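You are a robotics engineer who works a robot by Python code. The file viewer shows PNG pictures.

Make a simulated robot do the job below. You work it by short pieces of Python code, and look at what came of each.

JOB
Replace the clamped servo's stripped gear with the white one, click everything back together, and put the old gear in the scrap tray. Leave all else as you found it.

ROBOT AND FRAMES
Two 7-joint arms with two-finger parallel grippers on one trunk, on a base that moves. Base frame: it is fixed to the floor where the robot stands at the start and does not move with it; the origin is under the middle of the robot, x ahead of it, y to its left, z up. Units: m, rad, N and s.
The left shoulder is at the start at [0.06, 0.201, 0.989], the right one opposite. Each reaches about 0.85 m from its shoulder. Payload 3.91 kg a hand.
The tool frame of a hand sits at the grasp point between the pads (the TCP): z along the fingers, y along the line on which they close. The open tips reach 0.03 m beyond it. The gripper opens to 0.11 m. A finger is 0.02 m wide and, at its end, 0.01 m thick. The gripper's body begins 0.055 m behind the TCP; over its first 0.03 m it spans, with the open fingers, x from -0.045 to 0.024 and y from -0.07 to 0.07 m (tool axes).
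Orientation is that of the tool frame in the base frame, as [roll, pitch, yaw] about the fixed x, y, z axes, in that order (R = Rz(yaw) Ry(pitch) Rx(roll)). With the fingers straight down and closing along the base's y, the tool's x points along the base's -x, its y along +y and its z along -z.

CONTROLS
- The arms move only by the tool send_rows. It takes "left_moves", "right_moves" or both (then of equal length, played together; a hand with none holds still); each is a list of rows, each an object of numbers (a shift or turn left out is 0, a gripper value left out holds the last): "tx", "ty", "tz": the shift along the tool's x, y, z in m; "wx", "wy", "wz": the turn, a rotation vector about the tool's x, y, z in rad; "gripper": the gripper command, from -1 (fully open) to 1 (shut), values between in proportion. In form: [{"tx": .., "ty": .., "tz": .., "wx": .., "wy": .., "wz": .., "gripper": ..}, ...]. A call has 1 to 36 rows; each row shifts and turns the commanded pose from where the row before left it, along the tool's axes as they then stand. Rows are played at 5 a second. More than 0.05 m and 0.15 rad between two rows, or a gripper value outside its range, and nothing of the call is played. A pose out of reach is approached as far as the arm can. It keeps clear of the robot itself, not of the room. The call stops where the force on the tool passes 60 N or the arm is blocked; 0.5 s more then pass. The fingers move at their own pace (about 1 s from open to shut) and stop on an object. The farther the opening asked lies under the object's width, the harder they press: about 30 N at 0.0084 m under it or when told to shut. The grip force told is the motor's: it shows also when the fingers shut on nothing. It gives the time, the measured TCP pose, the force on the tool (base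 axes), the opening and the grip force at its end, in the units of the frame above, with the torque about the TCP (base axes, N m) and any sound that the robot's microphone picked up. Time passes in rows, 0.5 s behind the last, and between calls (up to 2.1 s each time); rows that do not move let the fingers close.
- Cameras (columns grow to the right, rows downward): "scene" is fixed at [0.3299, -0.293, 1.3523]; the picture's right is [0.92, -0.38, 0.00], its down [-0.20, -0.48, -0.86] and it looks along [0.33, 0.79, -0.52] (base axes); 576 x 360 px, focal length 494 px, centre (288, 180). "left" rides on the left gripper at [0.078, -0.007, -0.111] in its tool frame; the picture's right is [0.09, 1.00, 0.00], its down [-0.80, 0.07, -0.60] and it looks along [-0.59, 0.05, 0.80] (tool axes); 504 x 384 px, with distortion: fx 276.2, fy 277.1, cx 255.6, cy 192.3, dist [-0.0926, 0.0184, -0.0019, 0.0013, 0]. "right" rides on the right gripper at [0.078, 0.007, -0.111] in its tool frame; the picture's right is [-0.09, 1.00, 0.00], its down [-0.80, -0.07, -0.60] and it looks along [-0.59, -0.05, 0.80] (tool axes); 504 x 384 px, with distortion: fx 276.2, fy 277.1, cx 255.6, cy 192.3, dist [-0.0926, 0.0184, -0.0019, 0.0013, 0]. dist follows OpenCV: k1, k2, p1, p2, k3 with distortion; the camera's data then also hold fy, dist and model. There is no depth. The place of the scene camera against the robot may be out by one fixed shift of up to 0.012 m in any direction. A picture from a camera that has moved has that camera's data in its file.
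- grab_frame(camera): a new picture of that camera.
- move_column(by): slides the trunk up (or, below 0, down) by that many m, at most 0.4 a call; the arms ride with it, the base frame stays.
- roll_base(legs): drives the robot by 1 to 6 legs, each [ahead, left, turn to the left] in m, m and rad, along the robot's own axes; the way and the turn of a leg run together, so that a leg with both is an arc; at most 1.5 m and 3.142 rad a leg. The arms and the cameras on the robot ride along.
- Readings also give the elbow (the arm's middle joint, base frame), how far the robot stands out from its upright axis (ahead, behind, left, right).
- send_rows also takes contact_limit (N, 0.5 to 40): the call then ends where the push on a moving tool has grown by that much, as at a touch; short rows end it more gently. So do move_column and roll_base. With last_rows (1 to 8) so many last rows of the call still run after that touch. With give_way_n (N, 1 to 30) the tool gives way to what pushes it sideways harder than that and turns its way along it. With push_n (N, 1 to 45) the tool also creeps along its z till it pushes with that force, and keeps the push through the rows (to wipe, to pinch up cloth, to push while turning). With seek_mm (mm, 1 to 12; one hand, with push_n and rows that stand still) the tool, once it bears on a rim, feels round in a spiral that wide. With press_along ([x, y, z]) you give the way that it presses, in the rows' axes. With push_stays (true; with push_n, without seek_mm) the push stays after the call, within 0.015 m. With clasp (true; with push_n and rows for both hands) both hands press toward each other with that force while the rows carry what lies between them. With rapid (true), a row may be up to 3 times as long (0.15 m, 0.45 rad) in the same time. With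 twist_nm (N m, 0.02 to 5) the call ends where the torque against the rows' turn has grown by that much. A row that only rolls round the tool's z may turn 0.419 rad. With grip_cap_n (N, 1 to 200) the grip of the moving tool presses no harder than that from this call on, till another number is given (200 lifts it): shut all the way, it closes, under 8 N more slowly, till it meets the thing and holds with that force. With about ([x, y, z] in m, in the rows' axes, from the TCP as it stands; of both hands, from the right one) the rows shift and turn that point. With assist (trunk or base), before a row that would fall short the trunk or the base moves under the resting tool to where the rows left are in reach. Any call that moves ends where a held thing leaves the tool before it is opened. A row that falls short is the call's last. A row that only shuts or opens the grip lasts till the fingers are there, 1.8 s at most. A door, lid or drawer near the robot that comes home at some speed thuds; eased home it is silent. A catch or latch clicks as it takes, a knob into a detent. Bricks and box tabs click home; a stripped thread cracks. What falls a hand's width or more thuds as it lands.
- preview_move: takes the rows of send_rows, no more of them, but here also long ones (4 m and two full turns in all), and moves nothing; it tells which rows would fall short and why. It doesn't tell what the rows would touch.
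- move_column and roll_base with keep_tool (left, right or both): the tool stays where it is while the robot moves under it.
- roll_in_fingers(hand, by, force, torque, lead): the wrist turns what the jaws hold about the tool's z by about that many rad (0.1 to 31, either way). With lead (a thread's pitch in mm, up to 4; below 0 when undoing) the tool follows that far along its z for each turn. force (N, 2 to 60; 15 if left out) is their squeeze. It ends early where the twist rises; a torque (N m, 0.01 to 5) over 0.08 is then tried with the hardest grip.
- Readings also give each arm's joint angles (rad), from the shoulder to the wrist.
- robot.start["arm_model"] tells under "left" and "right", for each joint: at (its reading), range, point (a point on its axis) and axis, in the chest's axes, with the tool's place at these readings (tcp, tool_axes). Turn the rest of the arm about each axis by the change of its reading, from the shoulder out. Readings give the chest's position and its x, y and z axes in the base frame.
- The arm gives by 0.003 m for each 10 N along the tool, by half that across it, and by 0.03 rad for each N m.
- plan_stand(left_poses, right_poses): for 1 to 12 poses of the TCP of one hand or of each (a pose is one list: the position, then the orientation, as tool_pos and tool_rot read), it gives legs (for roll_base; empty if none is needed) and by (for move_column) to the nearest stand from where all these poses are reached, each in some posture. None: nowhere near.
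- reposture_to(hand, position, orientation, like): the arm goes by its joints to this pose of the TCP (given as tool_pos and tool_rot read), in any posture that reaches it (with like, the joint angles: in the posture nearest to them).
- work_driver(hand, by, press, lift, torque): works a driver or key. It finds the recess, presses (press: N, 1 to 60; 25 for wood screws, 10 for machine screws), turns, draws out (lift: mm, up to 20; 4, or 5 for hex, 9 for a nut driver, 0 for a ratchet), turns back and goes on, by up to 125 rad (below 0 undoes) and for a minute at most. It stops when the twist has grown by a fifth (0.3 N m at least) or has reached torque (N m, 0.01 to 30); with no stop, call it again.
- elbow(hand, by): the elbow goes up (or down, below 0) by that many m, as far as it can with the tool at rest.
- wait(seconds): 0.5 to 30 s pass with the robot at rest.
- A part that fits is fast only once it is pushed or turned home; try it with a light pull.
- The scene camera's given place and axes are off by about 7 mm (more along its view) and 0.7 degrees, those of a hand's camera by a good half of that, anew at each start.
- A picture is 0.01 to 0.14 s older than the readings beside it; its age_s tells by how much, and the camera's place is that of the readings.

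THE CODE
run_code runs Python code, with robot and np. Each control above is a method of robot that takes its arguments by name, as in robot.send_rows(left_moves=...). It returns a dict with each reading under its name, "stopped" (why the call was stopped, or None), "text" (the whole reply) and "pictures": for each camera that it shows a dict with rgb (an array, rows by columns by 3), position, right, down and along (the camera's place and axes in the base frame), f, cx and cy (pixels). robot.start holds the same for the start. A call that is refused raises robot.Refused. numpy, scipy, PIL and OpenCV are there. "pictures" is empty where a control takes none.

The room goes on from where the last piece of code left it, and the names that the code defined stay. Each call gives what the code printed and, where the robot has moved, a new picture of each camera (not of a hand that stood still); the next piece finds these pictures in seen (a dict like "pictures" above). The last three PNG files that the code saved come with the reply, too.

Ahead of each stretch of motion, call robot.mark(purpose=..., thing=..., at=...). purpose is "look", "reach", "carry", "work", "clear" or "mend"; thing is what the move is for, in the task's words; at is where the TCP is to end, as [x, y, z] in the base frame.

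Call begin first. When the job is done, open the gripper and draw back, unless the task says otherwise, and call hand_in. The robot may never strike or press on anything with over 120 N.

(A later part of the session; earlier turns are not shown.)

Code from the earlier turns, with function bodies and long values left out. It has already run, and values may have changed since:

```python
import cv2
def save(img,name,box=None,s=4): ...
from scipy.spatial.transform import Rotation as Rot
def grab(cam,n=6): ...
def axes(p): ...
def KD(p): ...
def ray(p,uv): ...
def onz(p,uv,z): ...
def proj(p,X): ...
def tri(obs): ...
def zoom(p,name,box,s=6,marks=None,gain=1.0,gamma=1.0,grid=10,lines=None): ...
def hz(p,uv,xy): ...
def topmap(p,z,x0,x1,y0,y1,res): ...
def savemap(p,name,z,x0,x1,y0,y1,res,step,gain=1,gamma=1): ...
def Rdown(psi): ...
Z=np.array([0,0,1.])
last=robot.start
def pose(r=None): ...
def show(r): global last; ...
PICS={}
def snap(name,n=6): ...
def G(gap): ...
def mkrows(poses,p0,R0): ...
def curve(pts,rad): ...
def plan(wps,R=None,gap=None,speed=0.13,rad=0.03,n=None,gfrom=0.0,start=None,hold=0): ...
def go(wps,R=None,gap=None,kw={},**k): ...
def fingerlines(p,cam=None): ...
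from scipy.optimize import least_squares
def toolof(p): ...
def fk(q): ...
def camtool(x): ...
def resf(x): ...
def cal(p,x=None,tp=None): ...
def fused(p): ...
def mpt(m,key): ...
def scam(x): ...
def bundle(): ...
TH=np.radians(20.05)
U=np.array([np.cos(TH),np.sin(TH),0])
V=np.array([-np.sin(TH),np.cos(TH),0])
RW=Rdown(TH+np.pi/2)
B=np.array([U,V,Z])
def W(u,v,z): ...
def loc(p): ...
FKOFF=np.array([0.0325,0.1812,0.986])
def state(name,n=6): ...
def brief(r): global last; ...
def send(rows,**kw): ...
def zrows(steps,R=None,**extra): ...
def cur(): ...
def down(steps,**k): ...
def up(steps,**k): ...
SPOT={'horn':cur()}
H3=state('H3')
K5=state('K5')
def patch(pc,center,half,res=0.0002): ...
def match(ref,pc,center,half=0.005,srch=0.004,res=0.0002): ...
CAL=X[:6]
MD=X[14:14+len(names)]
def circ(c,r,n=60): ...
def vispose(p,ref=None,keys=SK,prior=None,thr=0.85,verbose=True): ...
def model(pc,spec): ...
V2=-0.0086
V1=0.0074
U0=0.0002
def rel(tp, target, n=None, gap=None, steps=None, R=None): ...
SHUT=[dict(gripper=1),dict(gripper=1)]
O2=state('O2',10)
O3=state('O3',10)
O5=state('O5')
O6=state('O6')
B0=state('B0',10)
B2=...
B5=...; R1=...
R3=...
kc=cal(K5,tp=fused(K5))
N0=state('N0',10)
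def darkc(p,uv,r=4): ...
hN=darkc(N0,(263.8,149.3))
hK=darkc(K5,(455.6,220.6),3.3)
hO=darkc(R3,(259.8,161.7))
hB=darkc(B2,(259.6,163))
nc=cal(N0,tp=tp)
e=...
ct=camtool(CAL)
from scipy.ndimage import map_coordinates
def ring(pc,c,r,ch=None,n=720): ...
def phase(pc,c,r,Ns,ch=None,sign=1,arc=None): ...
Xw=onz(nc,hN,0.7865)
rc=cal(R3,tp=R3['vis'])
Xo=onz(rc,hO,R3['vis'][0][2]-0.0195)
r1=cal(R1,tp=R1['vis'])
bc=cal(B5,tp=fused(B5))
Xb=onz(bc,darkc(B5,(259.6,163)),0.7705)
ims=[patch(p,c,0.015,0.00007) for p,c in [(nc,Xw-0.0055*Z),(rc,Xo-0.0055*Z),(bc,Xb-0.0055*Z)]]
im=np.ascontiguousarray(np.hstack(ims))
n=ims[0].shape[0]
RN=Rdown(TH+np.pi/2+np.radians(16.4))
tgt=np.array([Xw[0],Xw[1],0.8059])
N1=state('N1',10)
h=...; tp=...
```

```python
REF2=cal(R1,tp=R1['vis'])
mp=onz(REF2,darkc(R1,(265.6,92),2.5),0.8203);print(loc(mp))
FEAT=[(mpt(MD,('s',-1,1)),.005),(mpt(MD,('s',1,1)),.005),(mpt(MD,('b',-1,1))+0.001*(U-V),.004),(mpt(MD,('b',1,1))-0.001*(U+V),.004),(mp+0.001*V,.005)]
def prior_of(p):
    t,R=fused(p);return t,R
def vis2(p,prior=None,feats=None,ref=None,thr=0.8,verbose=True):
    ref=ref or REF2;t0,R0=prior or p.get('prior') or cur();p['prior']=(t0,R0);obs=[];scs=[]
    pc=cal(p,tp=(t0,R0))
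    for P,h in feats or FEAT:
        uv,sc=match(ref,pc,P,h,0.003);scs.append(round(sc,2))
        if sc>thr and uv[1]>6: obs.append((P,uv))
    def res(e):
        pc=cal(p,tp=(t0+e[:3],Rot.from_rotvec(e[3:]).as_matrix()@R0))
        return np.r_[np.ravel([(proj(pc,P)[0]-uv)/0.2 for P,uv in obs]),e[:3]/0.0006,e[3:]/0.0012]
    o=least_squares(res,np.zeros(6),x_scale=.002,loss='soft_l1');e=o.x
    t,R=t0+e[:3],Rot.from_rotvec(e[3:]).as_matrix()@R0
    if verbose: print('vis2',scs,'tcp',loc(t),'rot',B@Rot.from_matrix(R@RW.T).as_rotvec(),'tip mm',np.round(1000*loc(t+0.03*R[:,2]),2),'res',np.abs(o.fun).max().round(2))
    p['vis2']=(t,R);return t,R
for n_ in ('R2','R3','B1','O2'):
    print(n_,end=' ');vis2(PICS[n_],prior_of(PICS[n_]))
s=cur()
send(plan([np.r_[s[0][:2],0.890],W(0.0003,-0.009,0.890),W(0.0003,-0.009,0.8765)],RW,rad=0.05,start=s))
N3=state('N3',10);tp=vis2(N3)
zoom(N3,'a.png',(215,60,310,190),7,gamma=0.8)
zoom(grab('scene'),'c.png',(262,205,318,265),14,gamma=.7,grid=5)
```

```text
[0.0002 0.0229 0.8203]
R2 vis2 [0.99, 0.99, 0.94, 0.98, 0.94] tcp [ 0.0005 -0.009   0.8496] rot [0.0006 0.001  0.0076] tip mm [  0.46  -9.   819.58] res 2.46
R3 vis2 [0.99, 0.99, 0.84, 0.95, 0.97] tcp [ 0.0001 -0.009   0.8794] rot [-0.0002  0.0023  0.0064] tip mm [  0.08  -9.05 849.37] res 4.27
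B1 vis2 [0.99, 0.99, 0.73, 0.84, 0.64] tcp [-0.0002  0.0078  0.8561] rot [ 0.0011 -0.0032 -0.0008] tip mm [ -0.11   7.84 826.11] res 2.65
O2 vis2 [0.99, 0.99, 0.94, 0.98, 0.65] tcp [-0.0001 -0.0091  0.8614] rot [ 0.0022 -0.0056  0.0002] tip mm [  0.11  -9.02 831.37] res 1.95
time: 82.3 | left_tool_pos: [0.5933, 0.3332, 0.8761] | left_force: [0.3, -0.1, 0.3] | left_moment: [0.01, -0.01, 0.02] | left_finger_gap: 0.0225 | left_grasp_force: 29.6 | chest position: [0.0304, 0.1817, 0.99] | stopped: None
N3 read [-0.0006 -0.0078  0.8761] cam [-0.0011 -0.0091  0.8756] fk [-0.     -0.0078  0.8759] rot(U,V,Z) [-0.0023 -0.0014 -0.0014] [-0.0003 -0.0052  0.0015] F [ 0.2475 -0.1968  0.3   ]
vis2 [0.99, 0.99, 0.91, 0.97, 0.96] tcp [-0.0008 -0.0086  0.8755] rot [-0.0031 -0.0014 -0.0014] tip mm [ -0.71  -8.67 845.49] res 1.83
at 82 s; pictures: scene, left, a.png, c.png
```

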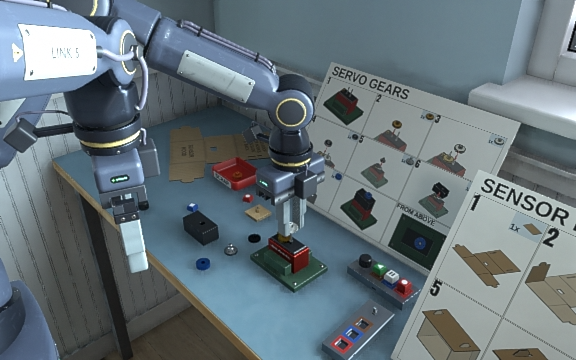

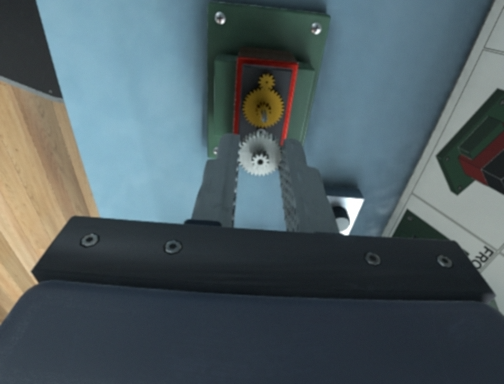

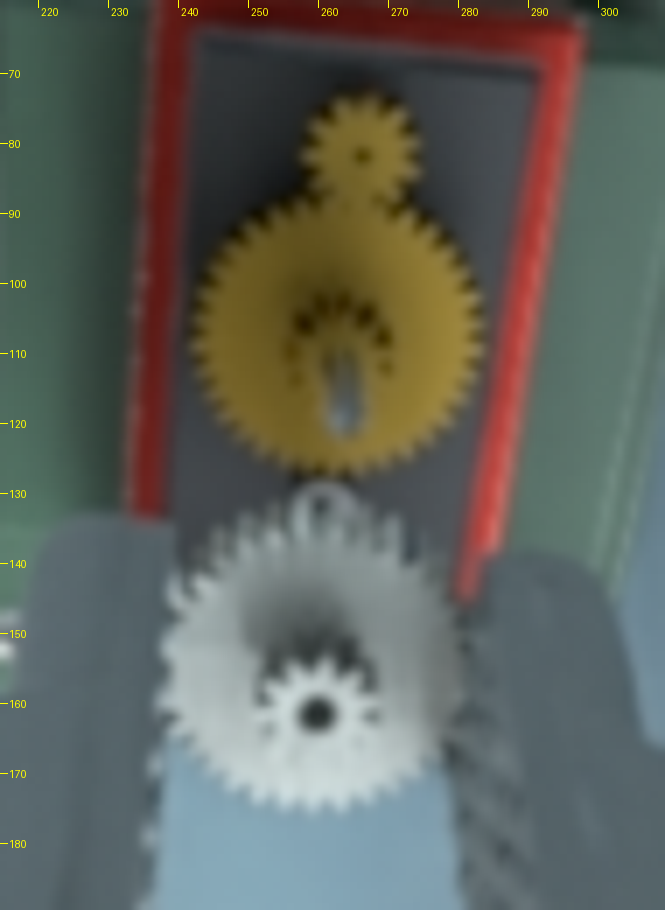

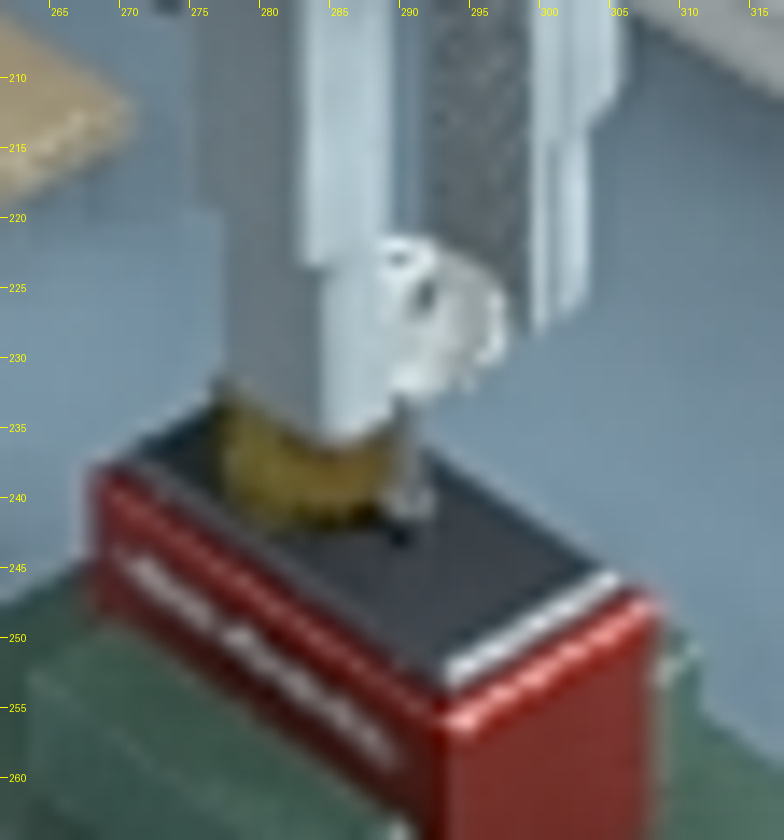

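```python
def tiprows(tp,u,v,ztcp,steps):
    t,R=tp;tip=t+0.03*R[:,2];d=W(u,v,ztcp-0.03)-tip
    return rel(tp,t+d,steps=steps)
robot.mark(purpose='work',thing="slide the white gear down its pin",at=list(W(U0,V2,0.850)))
send(tiprows(tp,0.0002,-0.00905,0.8718,[2,1]),contact_limit=3)
N4=state('N4',10);tp=vis2(N4)
```

```text
time: 83.2 | left_tool_pos: [0.5953, 0.3329, 0.872] | left_force: [-0.1, -0.9, 0.5] | left_moment: [0.0, 0.02, -0.01] | left_finger_gap: 0.0225 | left_grasp_force: 30.2 | chest position: [0.0304, 0.1817, 0.99] | stopped: None
N4 read [ 0.0012 -0.0087  0.872 ] cam [ 0.0008 -0.0099  0.8702] fk [ 0.0005 -0.0084  0.8701] rot(U,V,Z) [-0.0007 -0.0017 -0.0015] [ 0.0006 -0.0041  0.0001] F [-0.4025 -0.8112  0.5   ]
vis2 [0.99, 0.99, 0.95, 0.98, 0.97] tcp [ 0.0003 -0.0089  0.87  ] rot [-0.0016 -0.0014 -0.0014] tip mm [  0.33  -8.96 839.99] res 2.37
at 83 s; pictures: scene, left
```

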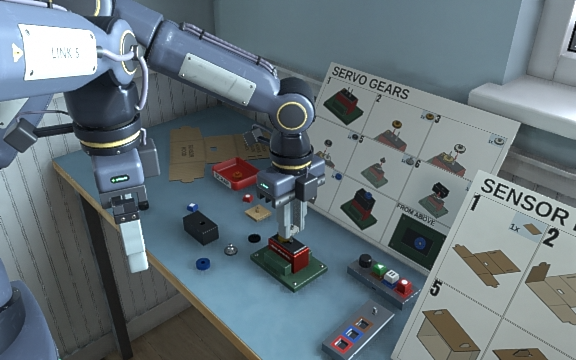

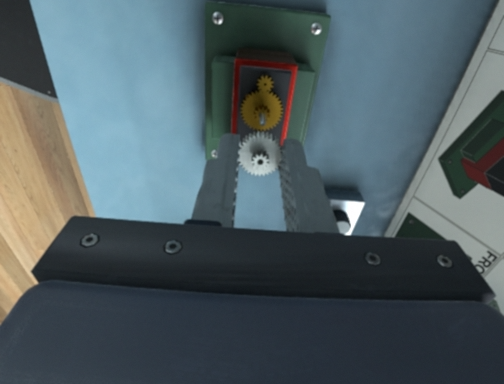

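```python
send(tiprows(tp,0.0002,-0.00905,0.8470,[1,1,1,1.5,2,2.5,2.5,2,2,1.5,1.5,1,1,1,1]),contact_limit=5)
N5=state('N5',10);tp=vis2(N5)
zoom(N5,'a.png',(215,70,310,190),7,gamma=0.8)
zoom(grab('scene'),'c.png',(262,205,318,265),14,gamma=.7,grid=5)
```

```text
time: 86.4 | left_tool_pos: [0.5951, 0.3326, 0.8504] | left_force: [-0.2, -1.2, 4.2] | left_moment: [0.01, 0.03, -0.02] | left_finger_gap: 0.0225 | left_grasp_force: 30.1 | chest position: [0.0302, 0.1816, 0.99] | stopped: None
N5 read [ 0.0009 -0.0089  0.8504] cam [ 0.0008 -0.0095  0.8503] fk [ 0.0016 -0.0091  0.8499] rot(U,V,Z) [-0.0029 -0.0019 -0.0002] [-0.0026 -0.0054  0.0005] F [-0.5993 -1.0587  4.2   ]
vis2 [0.98, 0.99, 0.91, 0.97, 0.95] tcp [ 0.0004 -0.0089  0.8496] rot [-0.003  -0.002  -0.0002] tip mm [  0.5   -9.02 819.57] res 2.02
at 86 s; pictures: scene, left, a.png, c.png
```

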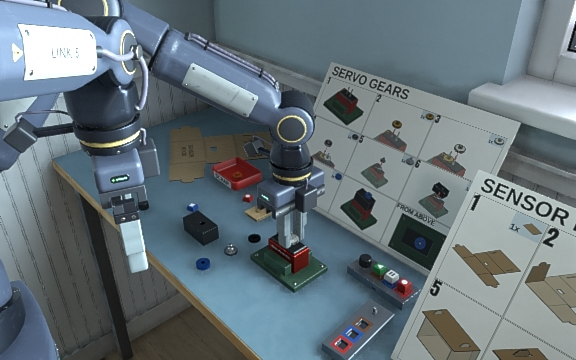

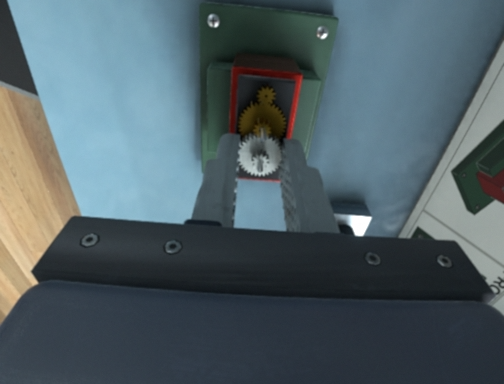

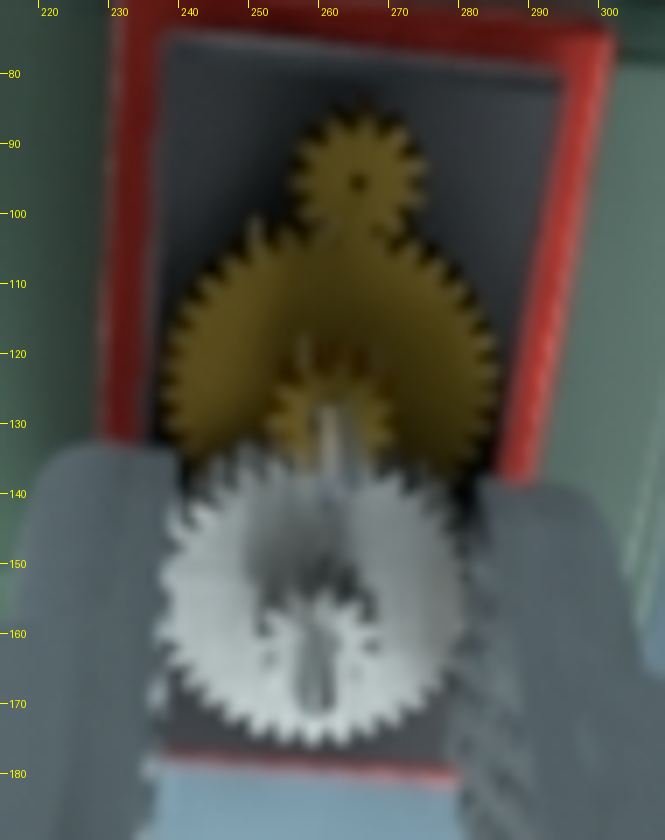

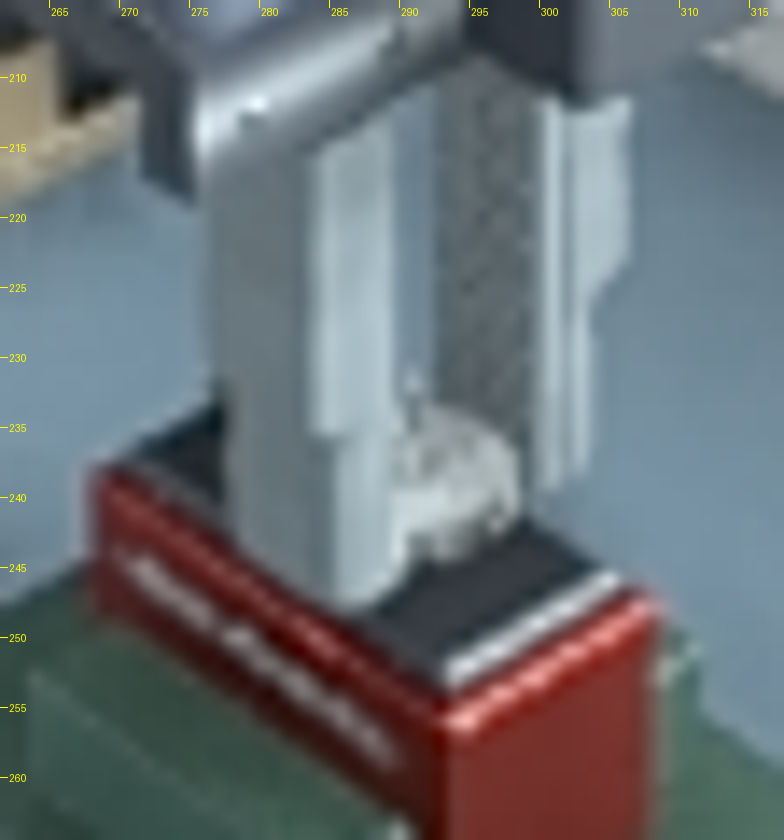

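```python
robot.mark(purpose='clear',thing="the white gear",at=list(tp[0]))
send([dict(tz=-0.0008,gripper=G(0.038)),dict(gripper=G(0.038))])
N6=state('N6',10);tp=vis2(N6)
zoom(N6,'a.png',(215,70,310,190),7,gamma=0.8)
print('black on table',loc(Xb))
bx=loc(Xb)
robot.mark(purpose='reach',thing="the black gear",at=list(W(bx[0],bx[1],0.7903)))
send(plan([np.r_[tp[0][:2],0.886],W(bx[0],bx[1],0.886),W(bx[0],bx[1],0.801)],RW,rad=0.033,start=tp))
B6=state('B6',10);tp=cur()
h=darkc(B6,proj(cal(B6,tp=tp),Xb)[0]);Xb2=onz(cal(B6,tp=tp),h,0.7705);print(h,loc(Xb2))
zoom(B6,'b.png',(215,100,310,190),7,gamma=0.6,marks=[h])
zoom(grab('scene'),'c.png',(262,215,318,265),14,gamma=.7,grid=5)
```

```text
time: 88.2 | left_tool_pos: [0.5959, 0.3335, 0.8506] | left_force: [0.1, -0.5, 0.0] | left_moment: [0.03, 0.0, -0.02] | left_finger_gap: 0.0375 | left_grasp_force: 0.1 | chest position: [0.0304, 0.1818, 0.99] | stopped: None
N6 read [ 0.0019 -0.0084  0.8506] cam [ 0.001  -0.0087  0.8498] fk [ 0.0012 -0.0081  0.849 ] rot(U,V,Z) [-0.0023  0.0002 -0.0009] [-0.0015 -0.0031 -0.0004] F [-0.0775 -0.504   0.    ]
vis2 [0.99, 0.98, 0.86, 0.97, 0.98] tcp [ 0.0007 -0.0079  0.8487] rot [-0.002   0.0002 -0.0007] tip mm [  0.7   -8.01 818.73] res 2.78
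black on table [0.0032 0.0984 0.7705]
time: 90.4 | left_tool_pos: [0.5618, 0.4333, 0.802] | left_force: [0.4, -0.7, 0.6] | left_moment: [0.02, -0.01, 0.0] | left_finger_gap: 0.0375 | left_grasp_force: 0.0 | chest position: [0.0304, 0.182, 0.99] | stopped: None
B6 read [0.0041 0.0971 0.802 ] cam [0.0036 0.097  0.8008] fk [0.0048 0.0976 0.8013] rot(U,V,Z) [ 0.0024 -0.0013 -0.0026] [ 0.0029 -0.0071  0.0003] F [ 0.1358 -0.7947  0.6   ]
[258.1516 146.87  ] [0.0031 0.1    0.7705]
at 90 s; pictures: scene, left, a.png, b.png, c.png
```

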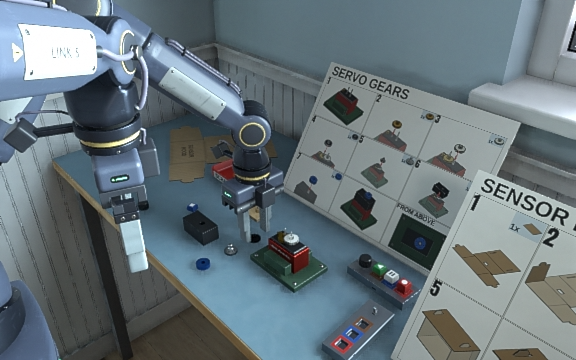

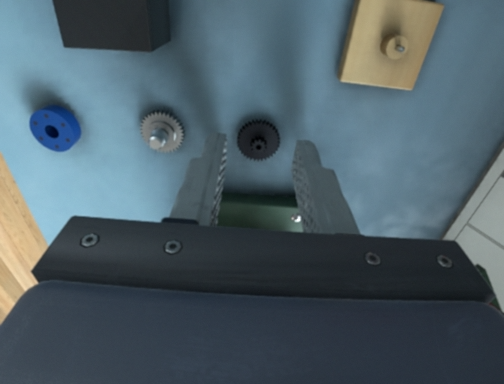

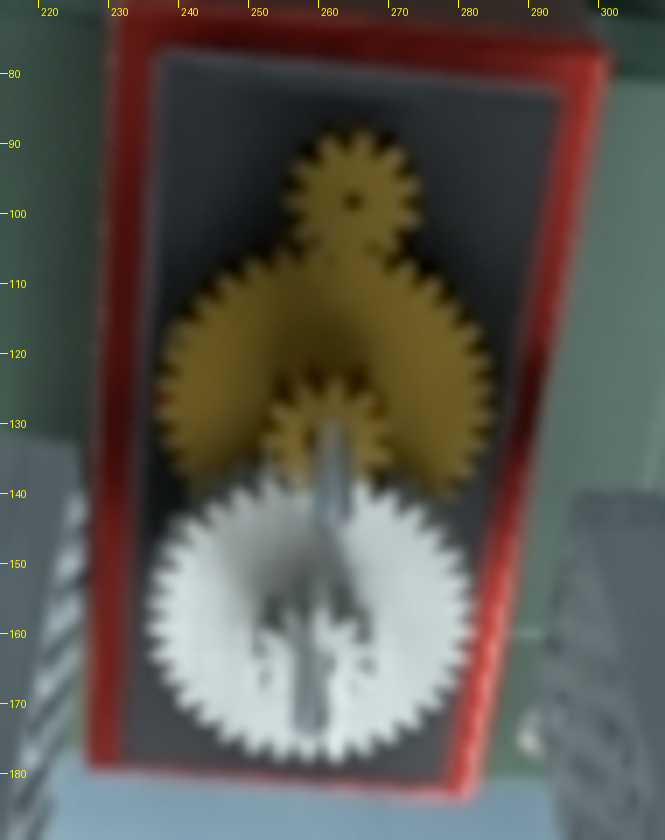

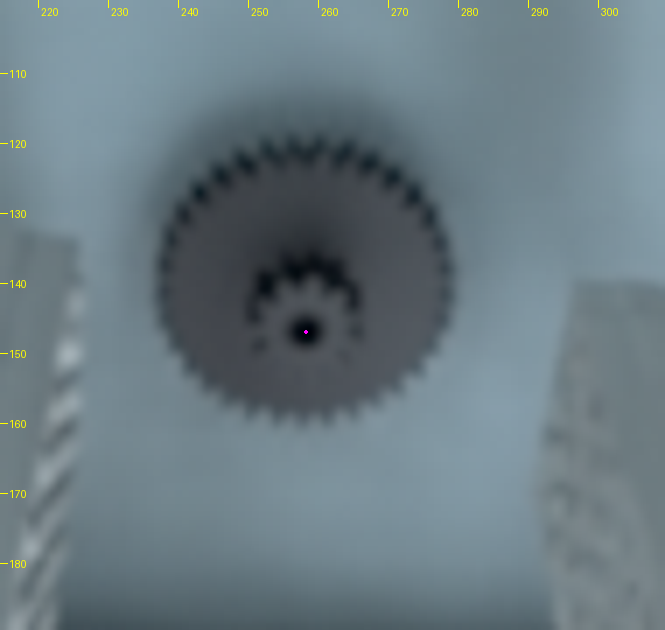

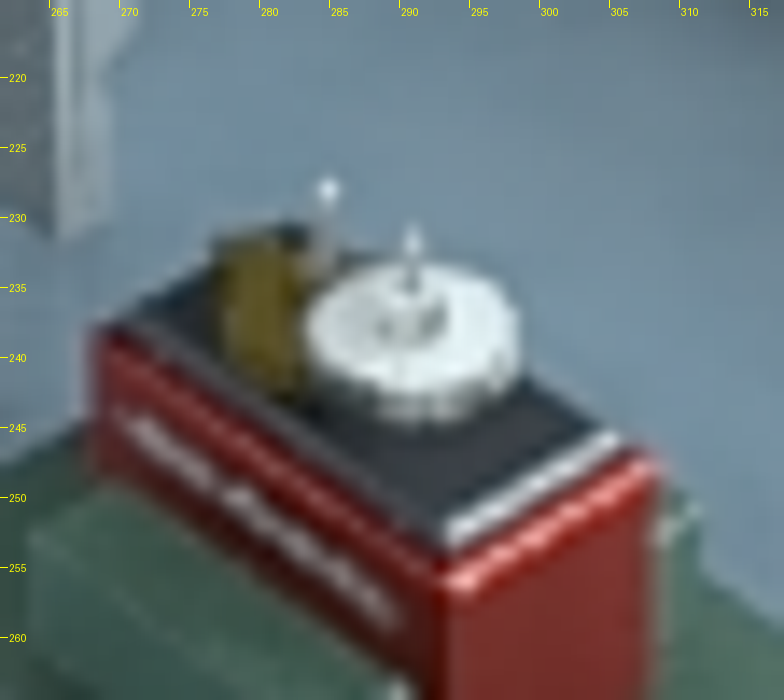

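```python
send(rel(tp,W(0.0031,0.1005,0.7905),3,R=RW)+SHUT,contact_limit=10)
B7=state('B7',10);tp=cur()
h=darkc(B7,(259.7,162.5));print(h,hB)
zoom(B7,'b.png',(215,110,310,190),7,gamma=0.6)
if last['stopped'] is None and 0.019<last['left_finger_gap']<0.026:
    zh=tp[0][2]-0.7705+0.0003;off=onz(ct,h,zh)-onz(ct,hB,0.0197);print('zh',zh,'in-hand change',off)
    tu,tv=0.0000-off[1],0.00784-off[0];print(tu,tv)
    robot.mark(purpose='carry',thing="the black gear, back onto its pin",at=list(W(tu,tv,0.8565)))
    send(plan([np.r_[tp[0][:2],0.892],W(tu,tv,0.892),W(tu,tv,0.8755)],RW,rad=0.04,start=tp))
    B8=state('B8',10);tp=vis2(B8);print(darkc(B8,h))
    zoom(B8,'a.png',(215,70,310,190),7,gamma=0.6)
    zoom(grab('scene'),'c.png',(262,205,318,265),14,gamma=.7,grid=5)
```

```text
time: 92.2 | left_tool_pos: [0.5596, 0.4346, 0.7901] | left_force: [-0.8, -0.3, -0.3] | left_mean force: [-0.06, 0.22, 0.25] | left_moment: [0.0, 0.01, 0.01] | left_finger_gap: 0.0215 | left_grasp_force: 29.9 | chest position: [0.0304, 0.182, 0.99] | stopped: None
B7 read [0.0025 0.0991 0.7901] cam [0.002  0.0998 0.7915] fk [0.0036 0.1005 0.791 ] rot(U,V,Z) [0.0017 0.0009 0.0058] [ 0.0026 -0.0042  0.008 ] F [-0.8544 -0.0075 -0.3   ]
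[259.7265 161.2102] [259.6511 163.1005]
zh 0.02126435745483183 in-hand change [0.0002 0.     0.0016]
-3.862767784832029e-05 0.007591195337056475
time: 94.4 | left_tool_pos: [0.5881, 0.3481, 0.8752] | left_force: [0.3, 0.1, 0.0] | left_moment: [0.0, 0.0, -0.02] | left_finger_gap: 0.0215 | left_grasp_force: 30.2 | chest position: [0.0304, 0.1818, 0.99] | stopped: None
B8 read [-0.0004  0.008   0.8752] cam [-0.0003  0.0077  0.8748] fk [0.0004 0.0085 0.8745] rot(U,V,Z) [ 0.0007 -0.0006 -0.0029] [ 0.0026 -0.0046  0.0005] F [ 0.3161 -0.0089  0.    ]
vis2 [0.98, 0.99, 0.68, 0.89, 0.96] tcp [-0.0006  0.008   0.874 ] rot [ 0.0006 -0.0007 -0.0029] tip mm [ -0.58   8.   843.98] res 7.25
[259.7662 161.1864]
at 94 s; pictures: scene, left, b.png, a.png, c.png
```

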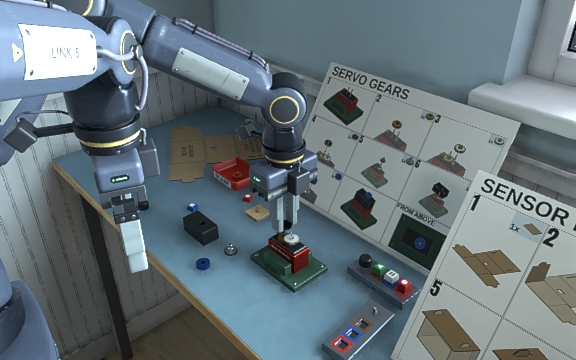

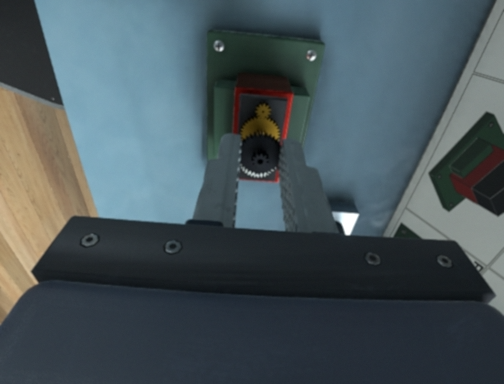

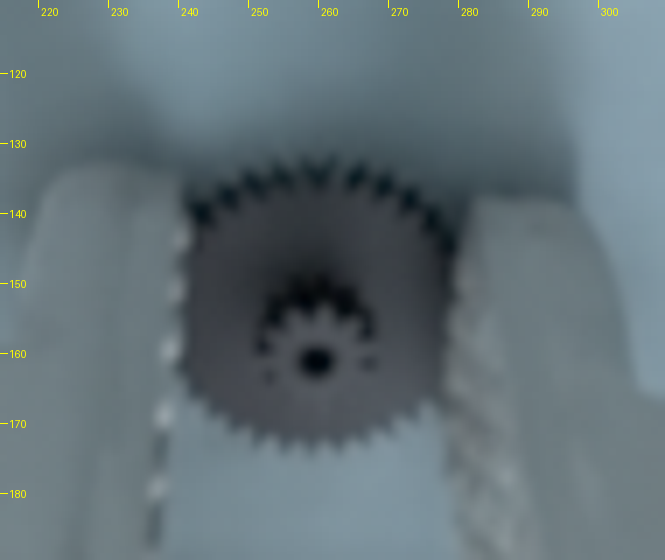

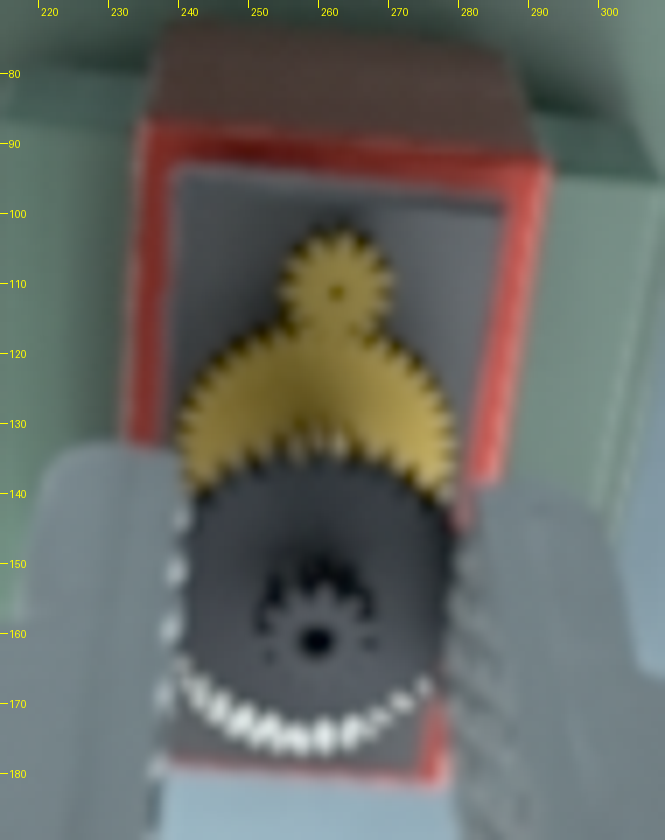

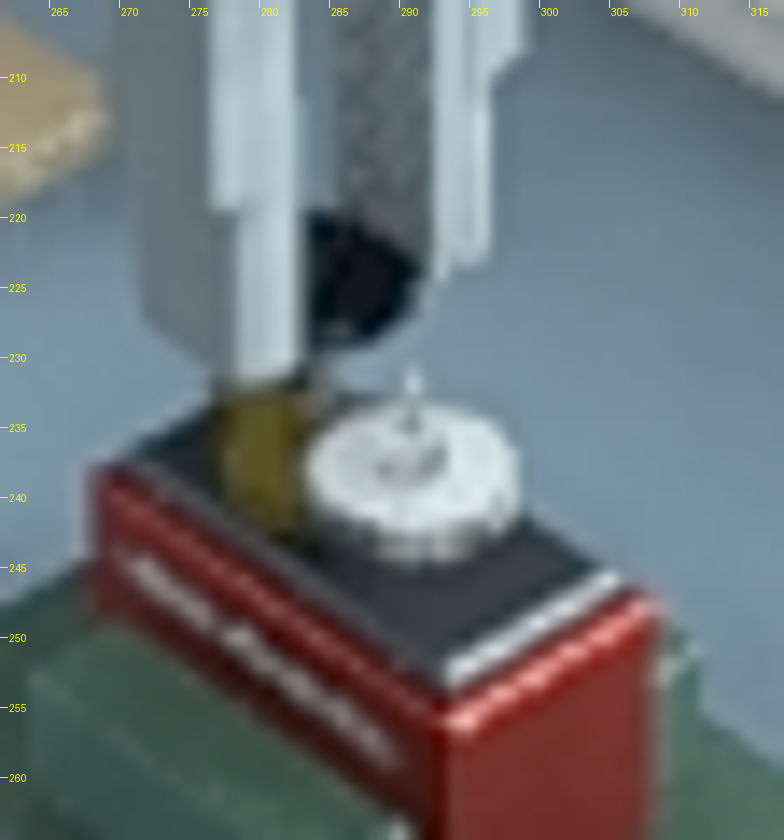

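```python
def cur():
    p=PICS[list(PICS)[-1]]
    if not np.allclose(p['tp'],last['left_tool_pos']): p=snap('t%d'%len(PICS),1)
    t,R=fused(p);tf,Rf=fk(p['q'])
    return (2*t+tf+FKOFF+0.0004*Z)/3,R
tu,tv=0.0002,0.0073
robot.mark(purpose='work',thing="slide the black gear down its pin",at=list(W(tu,tv,0.857)))
def insert(tp,tu,tv,z1,z2,steps):
    r1=tiprows(tp,tu,tv,z1,[1,0.3])
    return r1+zrows(-1000*(z1-z2)*np.array(steps)/np.sum(steps),R=tp[1])
send(insert(tp,tu,tv,0.8728,0.8542,[1,1,1,1.5,2,2,2,2,1.5,1.5,1,1,1]),contact_limit=5)
B9=state('B9',10);tp=vis2(B9)
zoom(B9,'a.png',(215,80,310,200),7,gamma=0.6)
zoom(grab('scene'),'c.png',(262,205,318,265),14,gamma=.7,grid=5)
```

```text
time: 98.0 | left_tool_pos: [0.5878, 0.3482, 0.859] | left_force: [1.9, 1.6, -0.1] | left_moment: [0.0, -0.04, -0.01] | left_finger_gap: 0.0215 | left_grasp_force: 29.8 | chest position: [0.0305, 0.1818, 0.9899] | stopped in row 15 (left hand): the force on the tool changed by as much as was asked; the commanded pose now lies on the row's line, as far along as the tool got | stopped: stopped in row 15 (left hand): the force on the tool changed by as much as was asked; the commanded pose now lies on the row's line, as far along as the tool got
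B9 read [-0.0006  0.0082  0.859 ] cam [0.     0.0075 0.8583] fk [0.0008 0.0084 0.8583] rot(U,V,Z) [ 0.0001 -0.0008 -0.0033] [ 0.0028 -0.0053  0.0006] F [ 2.3334  0.8516 -0.1   ]
vis2 [0.99, 0.98, 0.7, 0.85, 0.67] tcp [-0.0004  0.0074  0.8582] rot [ 0.0004 -0.0009 -0.0034] tip mm [ -0.39   7.46 828.25] res 3.22
at 98 s; pictures: scene, left, a.png, c.png
```

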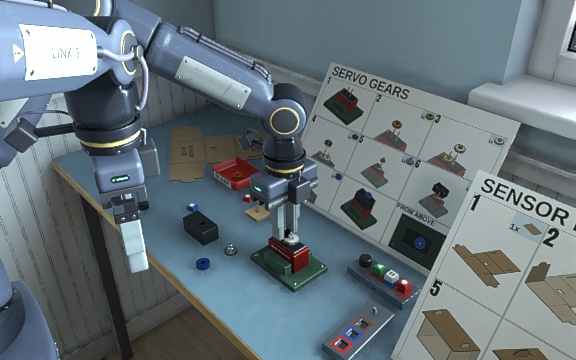

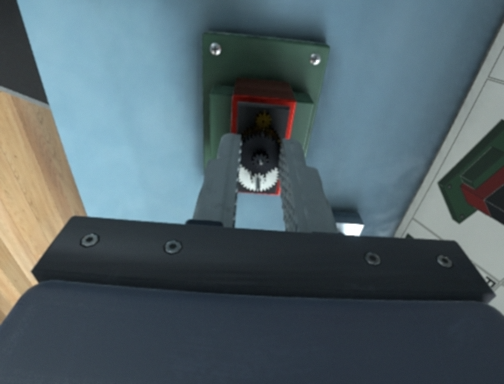

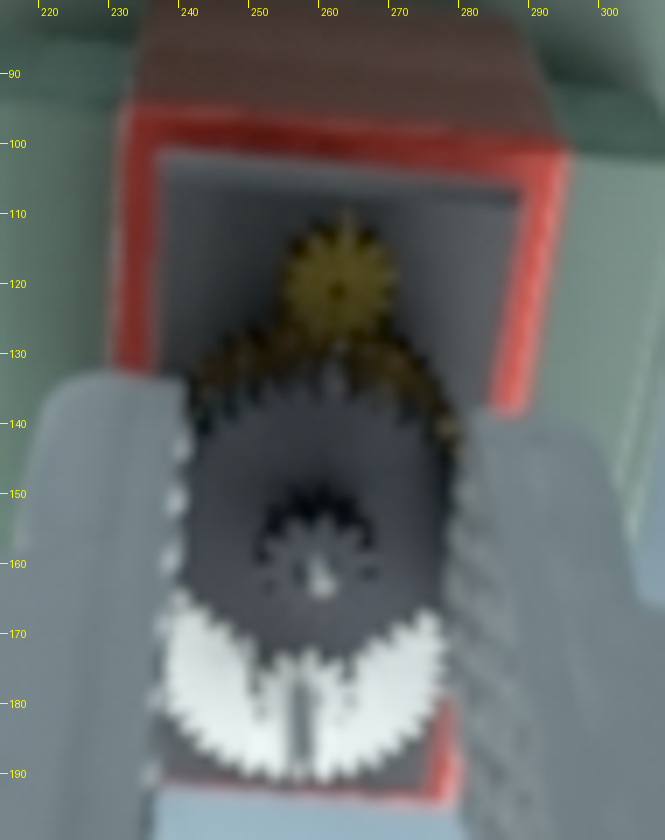

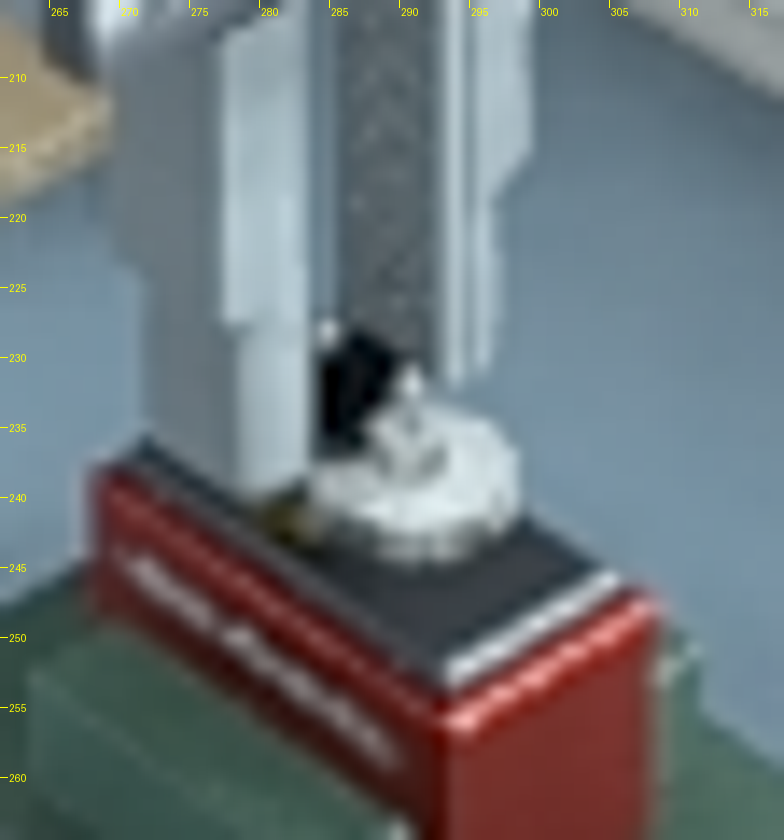

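```python
robot.mark(purpose='clear',thing="the black gear",at=list(tp[0]))
send([dict(gripper=G(0.038))])
B10=state('B10',10);tp=vis2(B10)
vis2(B0,prior_of(B0))
ims=[patch(cal(p,tp=p['vis2']),W(U0,0.003,0.8365),0.024,0.00008) for p in (B0,B10)]
save(255*(np.hstack(ims)/255).clip(0,1)**0.6,'a.png',None,1)
g0=loc(SPOT['grey'][0]);print(g0)
robot.mark(purpose='reach',thing="the grey output gear",at=list(W(g0[0],g0[1],0.7903)))
send(plan([np.r_[tp[0][:2],0.886],W(g0[0],g0[1],0.886),W(g0[0],g0[1],0.801)],RW,rad=0.033,start=tp))
O7=state('O7',10);tp=cur()
oc6=cal(O6,tp=(np.r_[fused(O6)[0][:2],0.7897],fused(O6)[1]))
Xg=onz(oc6,(260.1,154.3),0.765);print(loc(Xg))
uv,sc=match(oc6,cal(O7,tp=tp),Xg,0.013,0.005);Xg2=onz(cal(O7,tp=tp),uv,0.765);print(sc,loc(Xg2))
zoom(O7,'b.png',(215,100,310,190),7,gamma=0.7,marks=[uv])
```

```text
time: 98.8 | left_tool_pos: [0.5902, 0.3478, 0.8578] | left_force: [-0.2, 0.4, 0.4] | left_mean force: [0.39, 0.44, -0.18] | left_moment: [0.01, 0.02, 0.01] | left_finger_gap: 0.0376 | left_grasp_force: 0.1 | chest position: [0.0304, 0.1818, 0.99] | stopped: None
B10 read [0.0015 0.007  0.8578] cam [0.0018 0.0071 0.8585] fk [0.0006 0.0061 0.8582] rot(U,V,Z) [ 0.0015 -0.0008 -0.0038] [ 0.0012 -0.0031 -0.0021] F [-0.0507  0.4443  0.4   ]
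vis2 [0.99, 0.99, 0.72, 0.86, 0.65] tcp [-0.0002  0.0064  0.8581] rot [ 0.0019 -0.0011 -0.0039] tip mm [ -0.18   6.46 828.05] res 8.17
vis2 [0.97, 0.99, 0.7, 0.9, 0.32] tcp [0.0009 0.0059 0.8663] rot [ 0.0009 -0.0017 -0.0004] tip mm [  0.94   5.9  836.29] res 9.42
[-0.0542  0.1001  0.7895]
time: 101.0 | left_tool_pos: [0.5053, 0.4175, 0.8025] | left_force: [0.4, -0.1, -0.7] | left_moment: [0.0, 0.02, 0.0] | left_finger_gap: 0.0376 | left_grasp_force: 0.1 | chest position: [0.0302, 0.182, 0.99] | stopped: None
O7 read [-0.0544  0.1016  0.8025] cam [-0.0534  0.1003  0.8019] fk [-0.0544  0.1007  0.8018] rot(U,V,Z) [ 0.0016 -0.0002 -0.0035] [ 0.0023 -0.0042 -0.0001] F [ 0.3415 -0.2311 -0.7   ]
[-0.0535  0.1018  0.765 ]
0.9680842161178589 [-0.0524  0.1017  0.765 ]
at 101 s; pictures: scene, left, a.png, b.png
```

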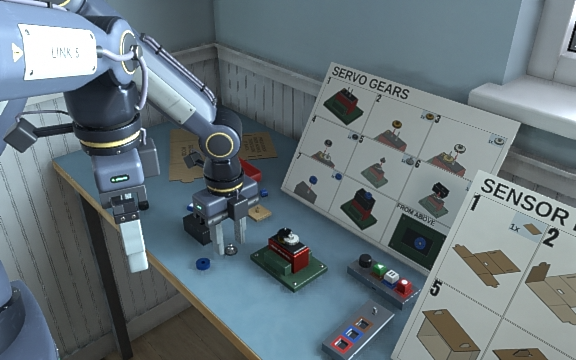

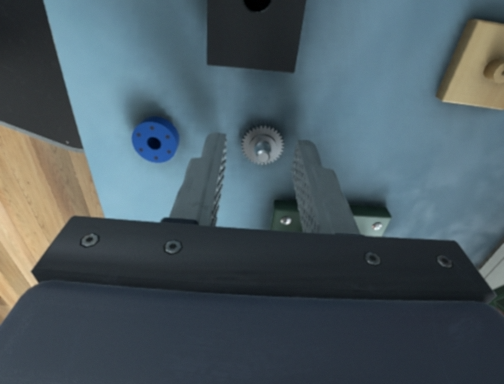

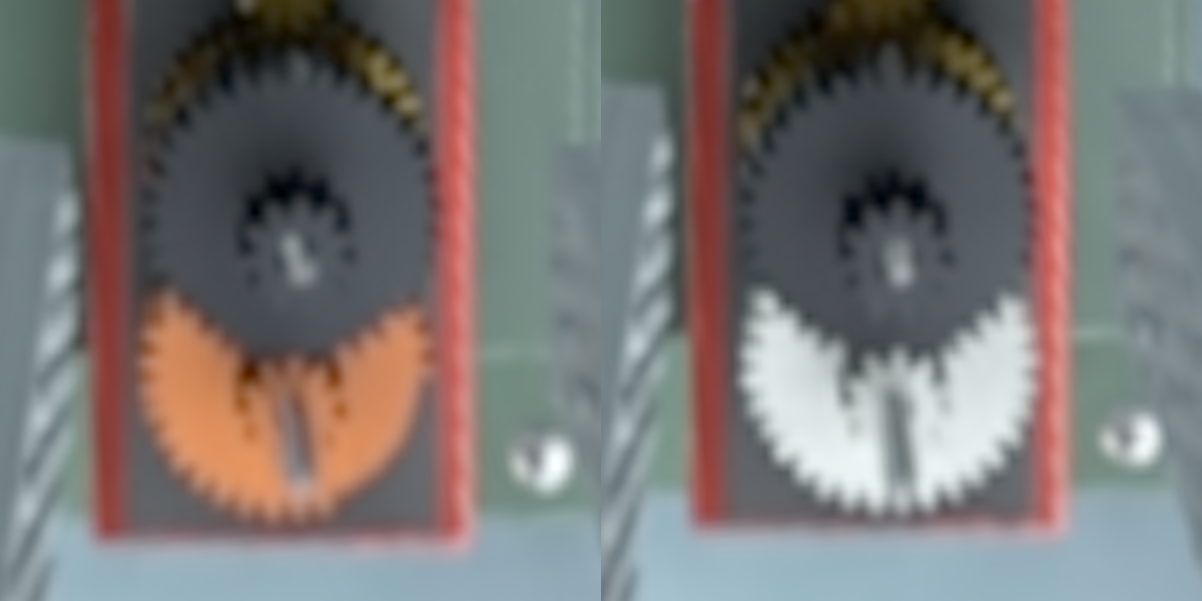

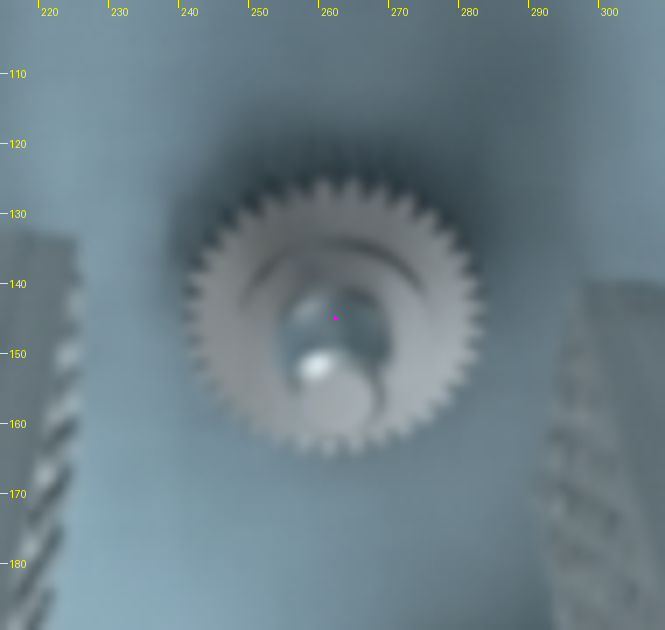

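```python
send(rel(tp,W(-0.0526,0.1005,0.7902),3,R=RW)+SHUT,contact_limit=10)
O8=state('O8',10);tp=cur()
def shift(pa,pb,box,m=6):
    x0,y0,x1,y1=box;s=8
    a=cv2.resize(pa['rgb'].mean(2)[y0:y1,x0:x1].astype(np.float32),None,fx=s,fy=s,interpolation=cv2.INTER_CUBIC)
    b=cv2.resize(pb['rgb'].mean(2)[y0-m:y1+m,x0-m:x1+m].astype(np.float32),None,fx=s,fy=s,interpolation=cv2.INTER_CUBIC)
    hp=lambda i:i-cv2.GaussianBlur(i,(0,0),3*s)
    _,sc,_,(x,y)=cv2.minMaxLoc(cv2.matchTemplate(hp(b),hp(a),cv2.TM_CCOEFF_NORMED));return np.array([x/s-m,y/s-m]),sc
d,sc=shift(O5,O8,(244,132,276,177));print('shift',d,sc,shift(O2,O5,(246,140,274,172)))
zoom(O8,'b.png',(215,110,310,190),7,gamma=0.6)
if last['stopped'] is None and 0.019<last['left_finger_gap']<0.026:
    dz=max(0,tp[0][2]-0.7898);c0=np.array([260.,154.3]);off=onz(ct,c0+d,0.025+dz)-onz(ct,c0,0.025);print('in-hand change',off)
    tu,tv=0.0002-off[1],-0.00905-off[0];print(tu,tv)
    robot.mark(purpose='carry',thing="the grey output gear, back onto its pin",at=list(W(tu,tv,0.862)))
    send(plan([np.r_[tp[0][:2],0.893],W(tu,tv,0.893),W(tu,tv,0.876)],RW,rad=0.04,start=tp))
    O9=state('O9',10);tp=vis2(O9);print(shift(O3,O9,(246,140,274,176)))
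    zoom(O9,'a.png',(215,60,310,190),7,gamma=0.6)
```

```text
time: 103.1 | left_tool_pos: [0.5072, 0.4171, 0.7902] | left_force: [0.6, -0.9, 0.2] | left_mean force: [-0.23, -0.34, 0.27] | left_moment: [0.01, -0.02, -0.01] | left_finger_gap: 0.0219 | left_grasp_force: 29.5 | chest position: [0.0302, 0.182, 0.99] | stopped: None
O8 read [-0.0527  0.1006  0.7902] cam [-0.0527  0.1     0.7894] fk [-0.0534  0.101   0.7893] rot(U,V,Z) [0.0008 0.0023 0.0059] [ 0.003  -0.0001  0.0068] F [ 0.2551 -1.0512  0.2   ]
shift [-0.25 -0.25] 0.9024586081504822 (array([ 0.   , -0.125]), 0.8900840878486633)
in-hand change [ 0.0001 -0.0002  0.    ]
0.0003517466798049687 -0.00919057682774285
time: 105.5 | left_tool_pos: [0.5954, 0.3332, 0.8755] | left_force: [-0.1, 0.2, -0.5] | left_moment: [-0.01, 0.02, 0.0] | left_finger_gap: 0.0219 | left_grasp_force: 30.3 | chest position: [0.0304, 0.1818, 0.99] | stopped: None
O9 read [ 0.0014 -0.0085  0.8755] cam [ 0.0019 -0.0093  0.8759] fk [ 0.0009 -0.0092  0.8755] rot(U,V,Z) [-0.0025 -0.0001 -0.0016] [-0.0041 -0.0042  0.0003] F [-0.0254  0.2222 -0.5   ]
vis2 [0.99, 0.99, 0.87, 0.97, 0.74] tcp [ 0.0003 -0.0085  0.8746] rot [-0.0033 -0.0001 -0.0015] tip mm [  0.32  -8.58 844.6 ] res 1.99
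(array([-0.375, -0.125]), 0.9061579704284668)
at 106 s; pictures: scene, left, b.png, a.png
```

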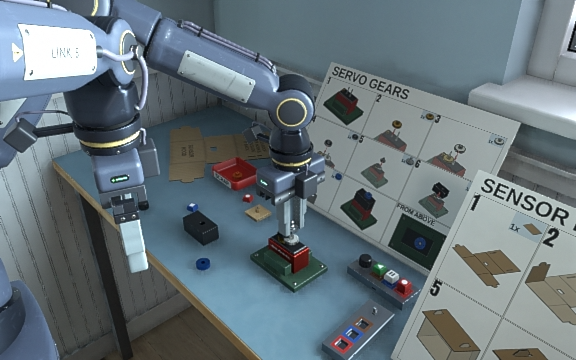

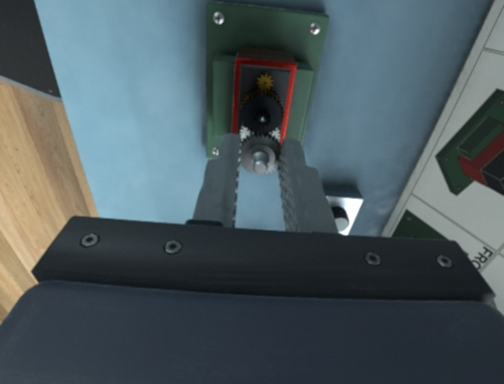

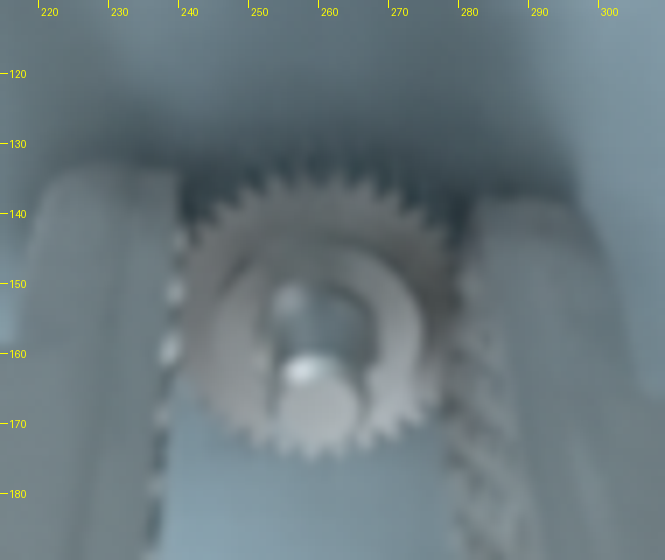

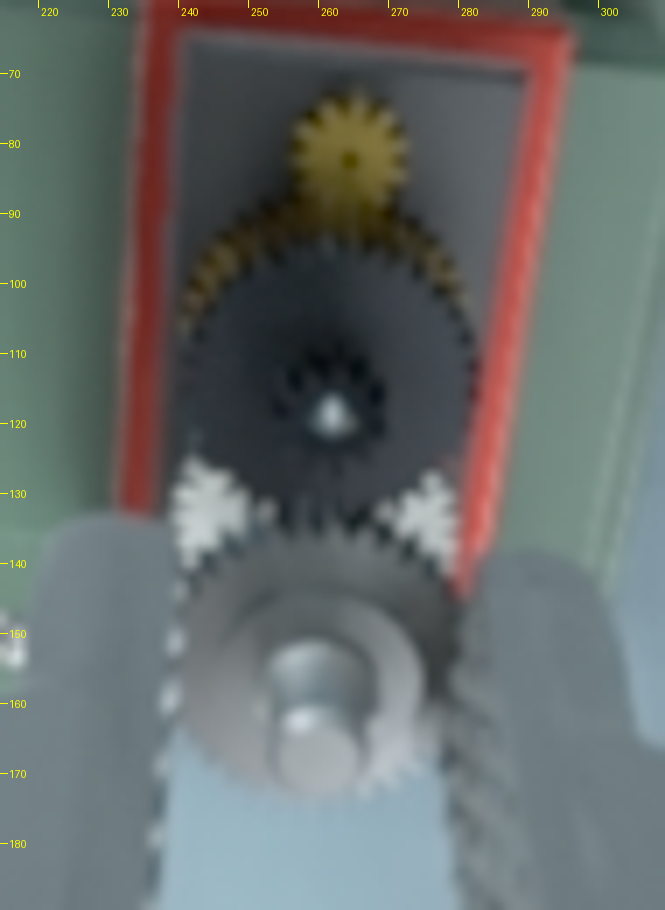

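```python
robot.mark(purpose='work',thing="slide the grey output gear down its pin",at=list(W(tu,tv,0.8615)))
send(insert(tp,tu,tv,0.8730,0.8586,[1,1,1,1.5,1.5,1.5,1.5,1.5,1,1,1,1]),contact_limit=6)
O10=state('O10',10);tp=vis2(O10);print(shift(O2,O10,(246,140,274,176)))
zoom(O10,'a.png',(215,60,310,190),7,gamma=0.6)
zoom(grab('scene'),'c.png',(262,205,318,265),14,gamma=.7,grid=5)
```

```text
time: 107.8 | left_tool_pos: [0.595, 0.3328, 0.8706] | left_force: [-1.9, 1.8, 0.7] | left_moment: [0.07, 0.01, 0.02] | left_finger_gap: 0.0219 | left_grasp_force: 29.8 | chest position: [0.0302, 0.1819, 0.9899] | stopped in row 9 (left hand): the force on the tool changed by as much as was asked; the commanded pose now lies on the row's line, as far along as the tool got | stopped: stopped in row 9 (left hand): the force on the tool changed by as much as was asked; the commanded pose now lies on the row's line, as far along as the tool got
O10 read [ 0.0008 -0.0087  0.8706] cam [ 0.0005 -0.0097  0.8704] fk [ 0.0021 -0.0091  0.8712] rot(U,V,Z) [-0.0023 -0.0001 -0.0009] [-0.0024 -0.0061  0.001 ] F [-1.1677  2.3423  0.7   ]
vis2 [0.99, 0.99, 0.93, 0.98, 0.74] tcp [ 0.0005 -0.009   0.869 ] rot [-0.003   0.0002 -0.0008] tip mm [  0.54  -9.1  838.99] res 3.08
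(array([-0.375, -0.125]), 0.9022676348686218)
at 108 s; pictures: scene, left, a.png, c.png
```

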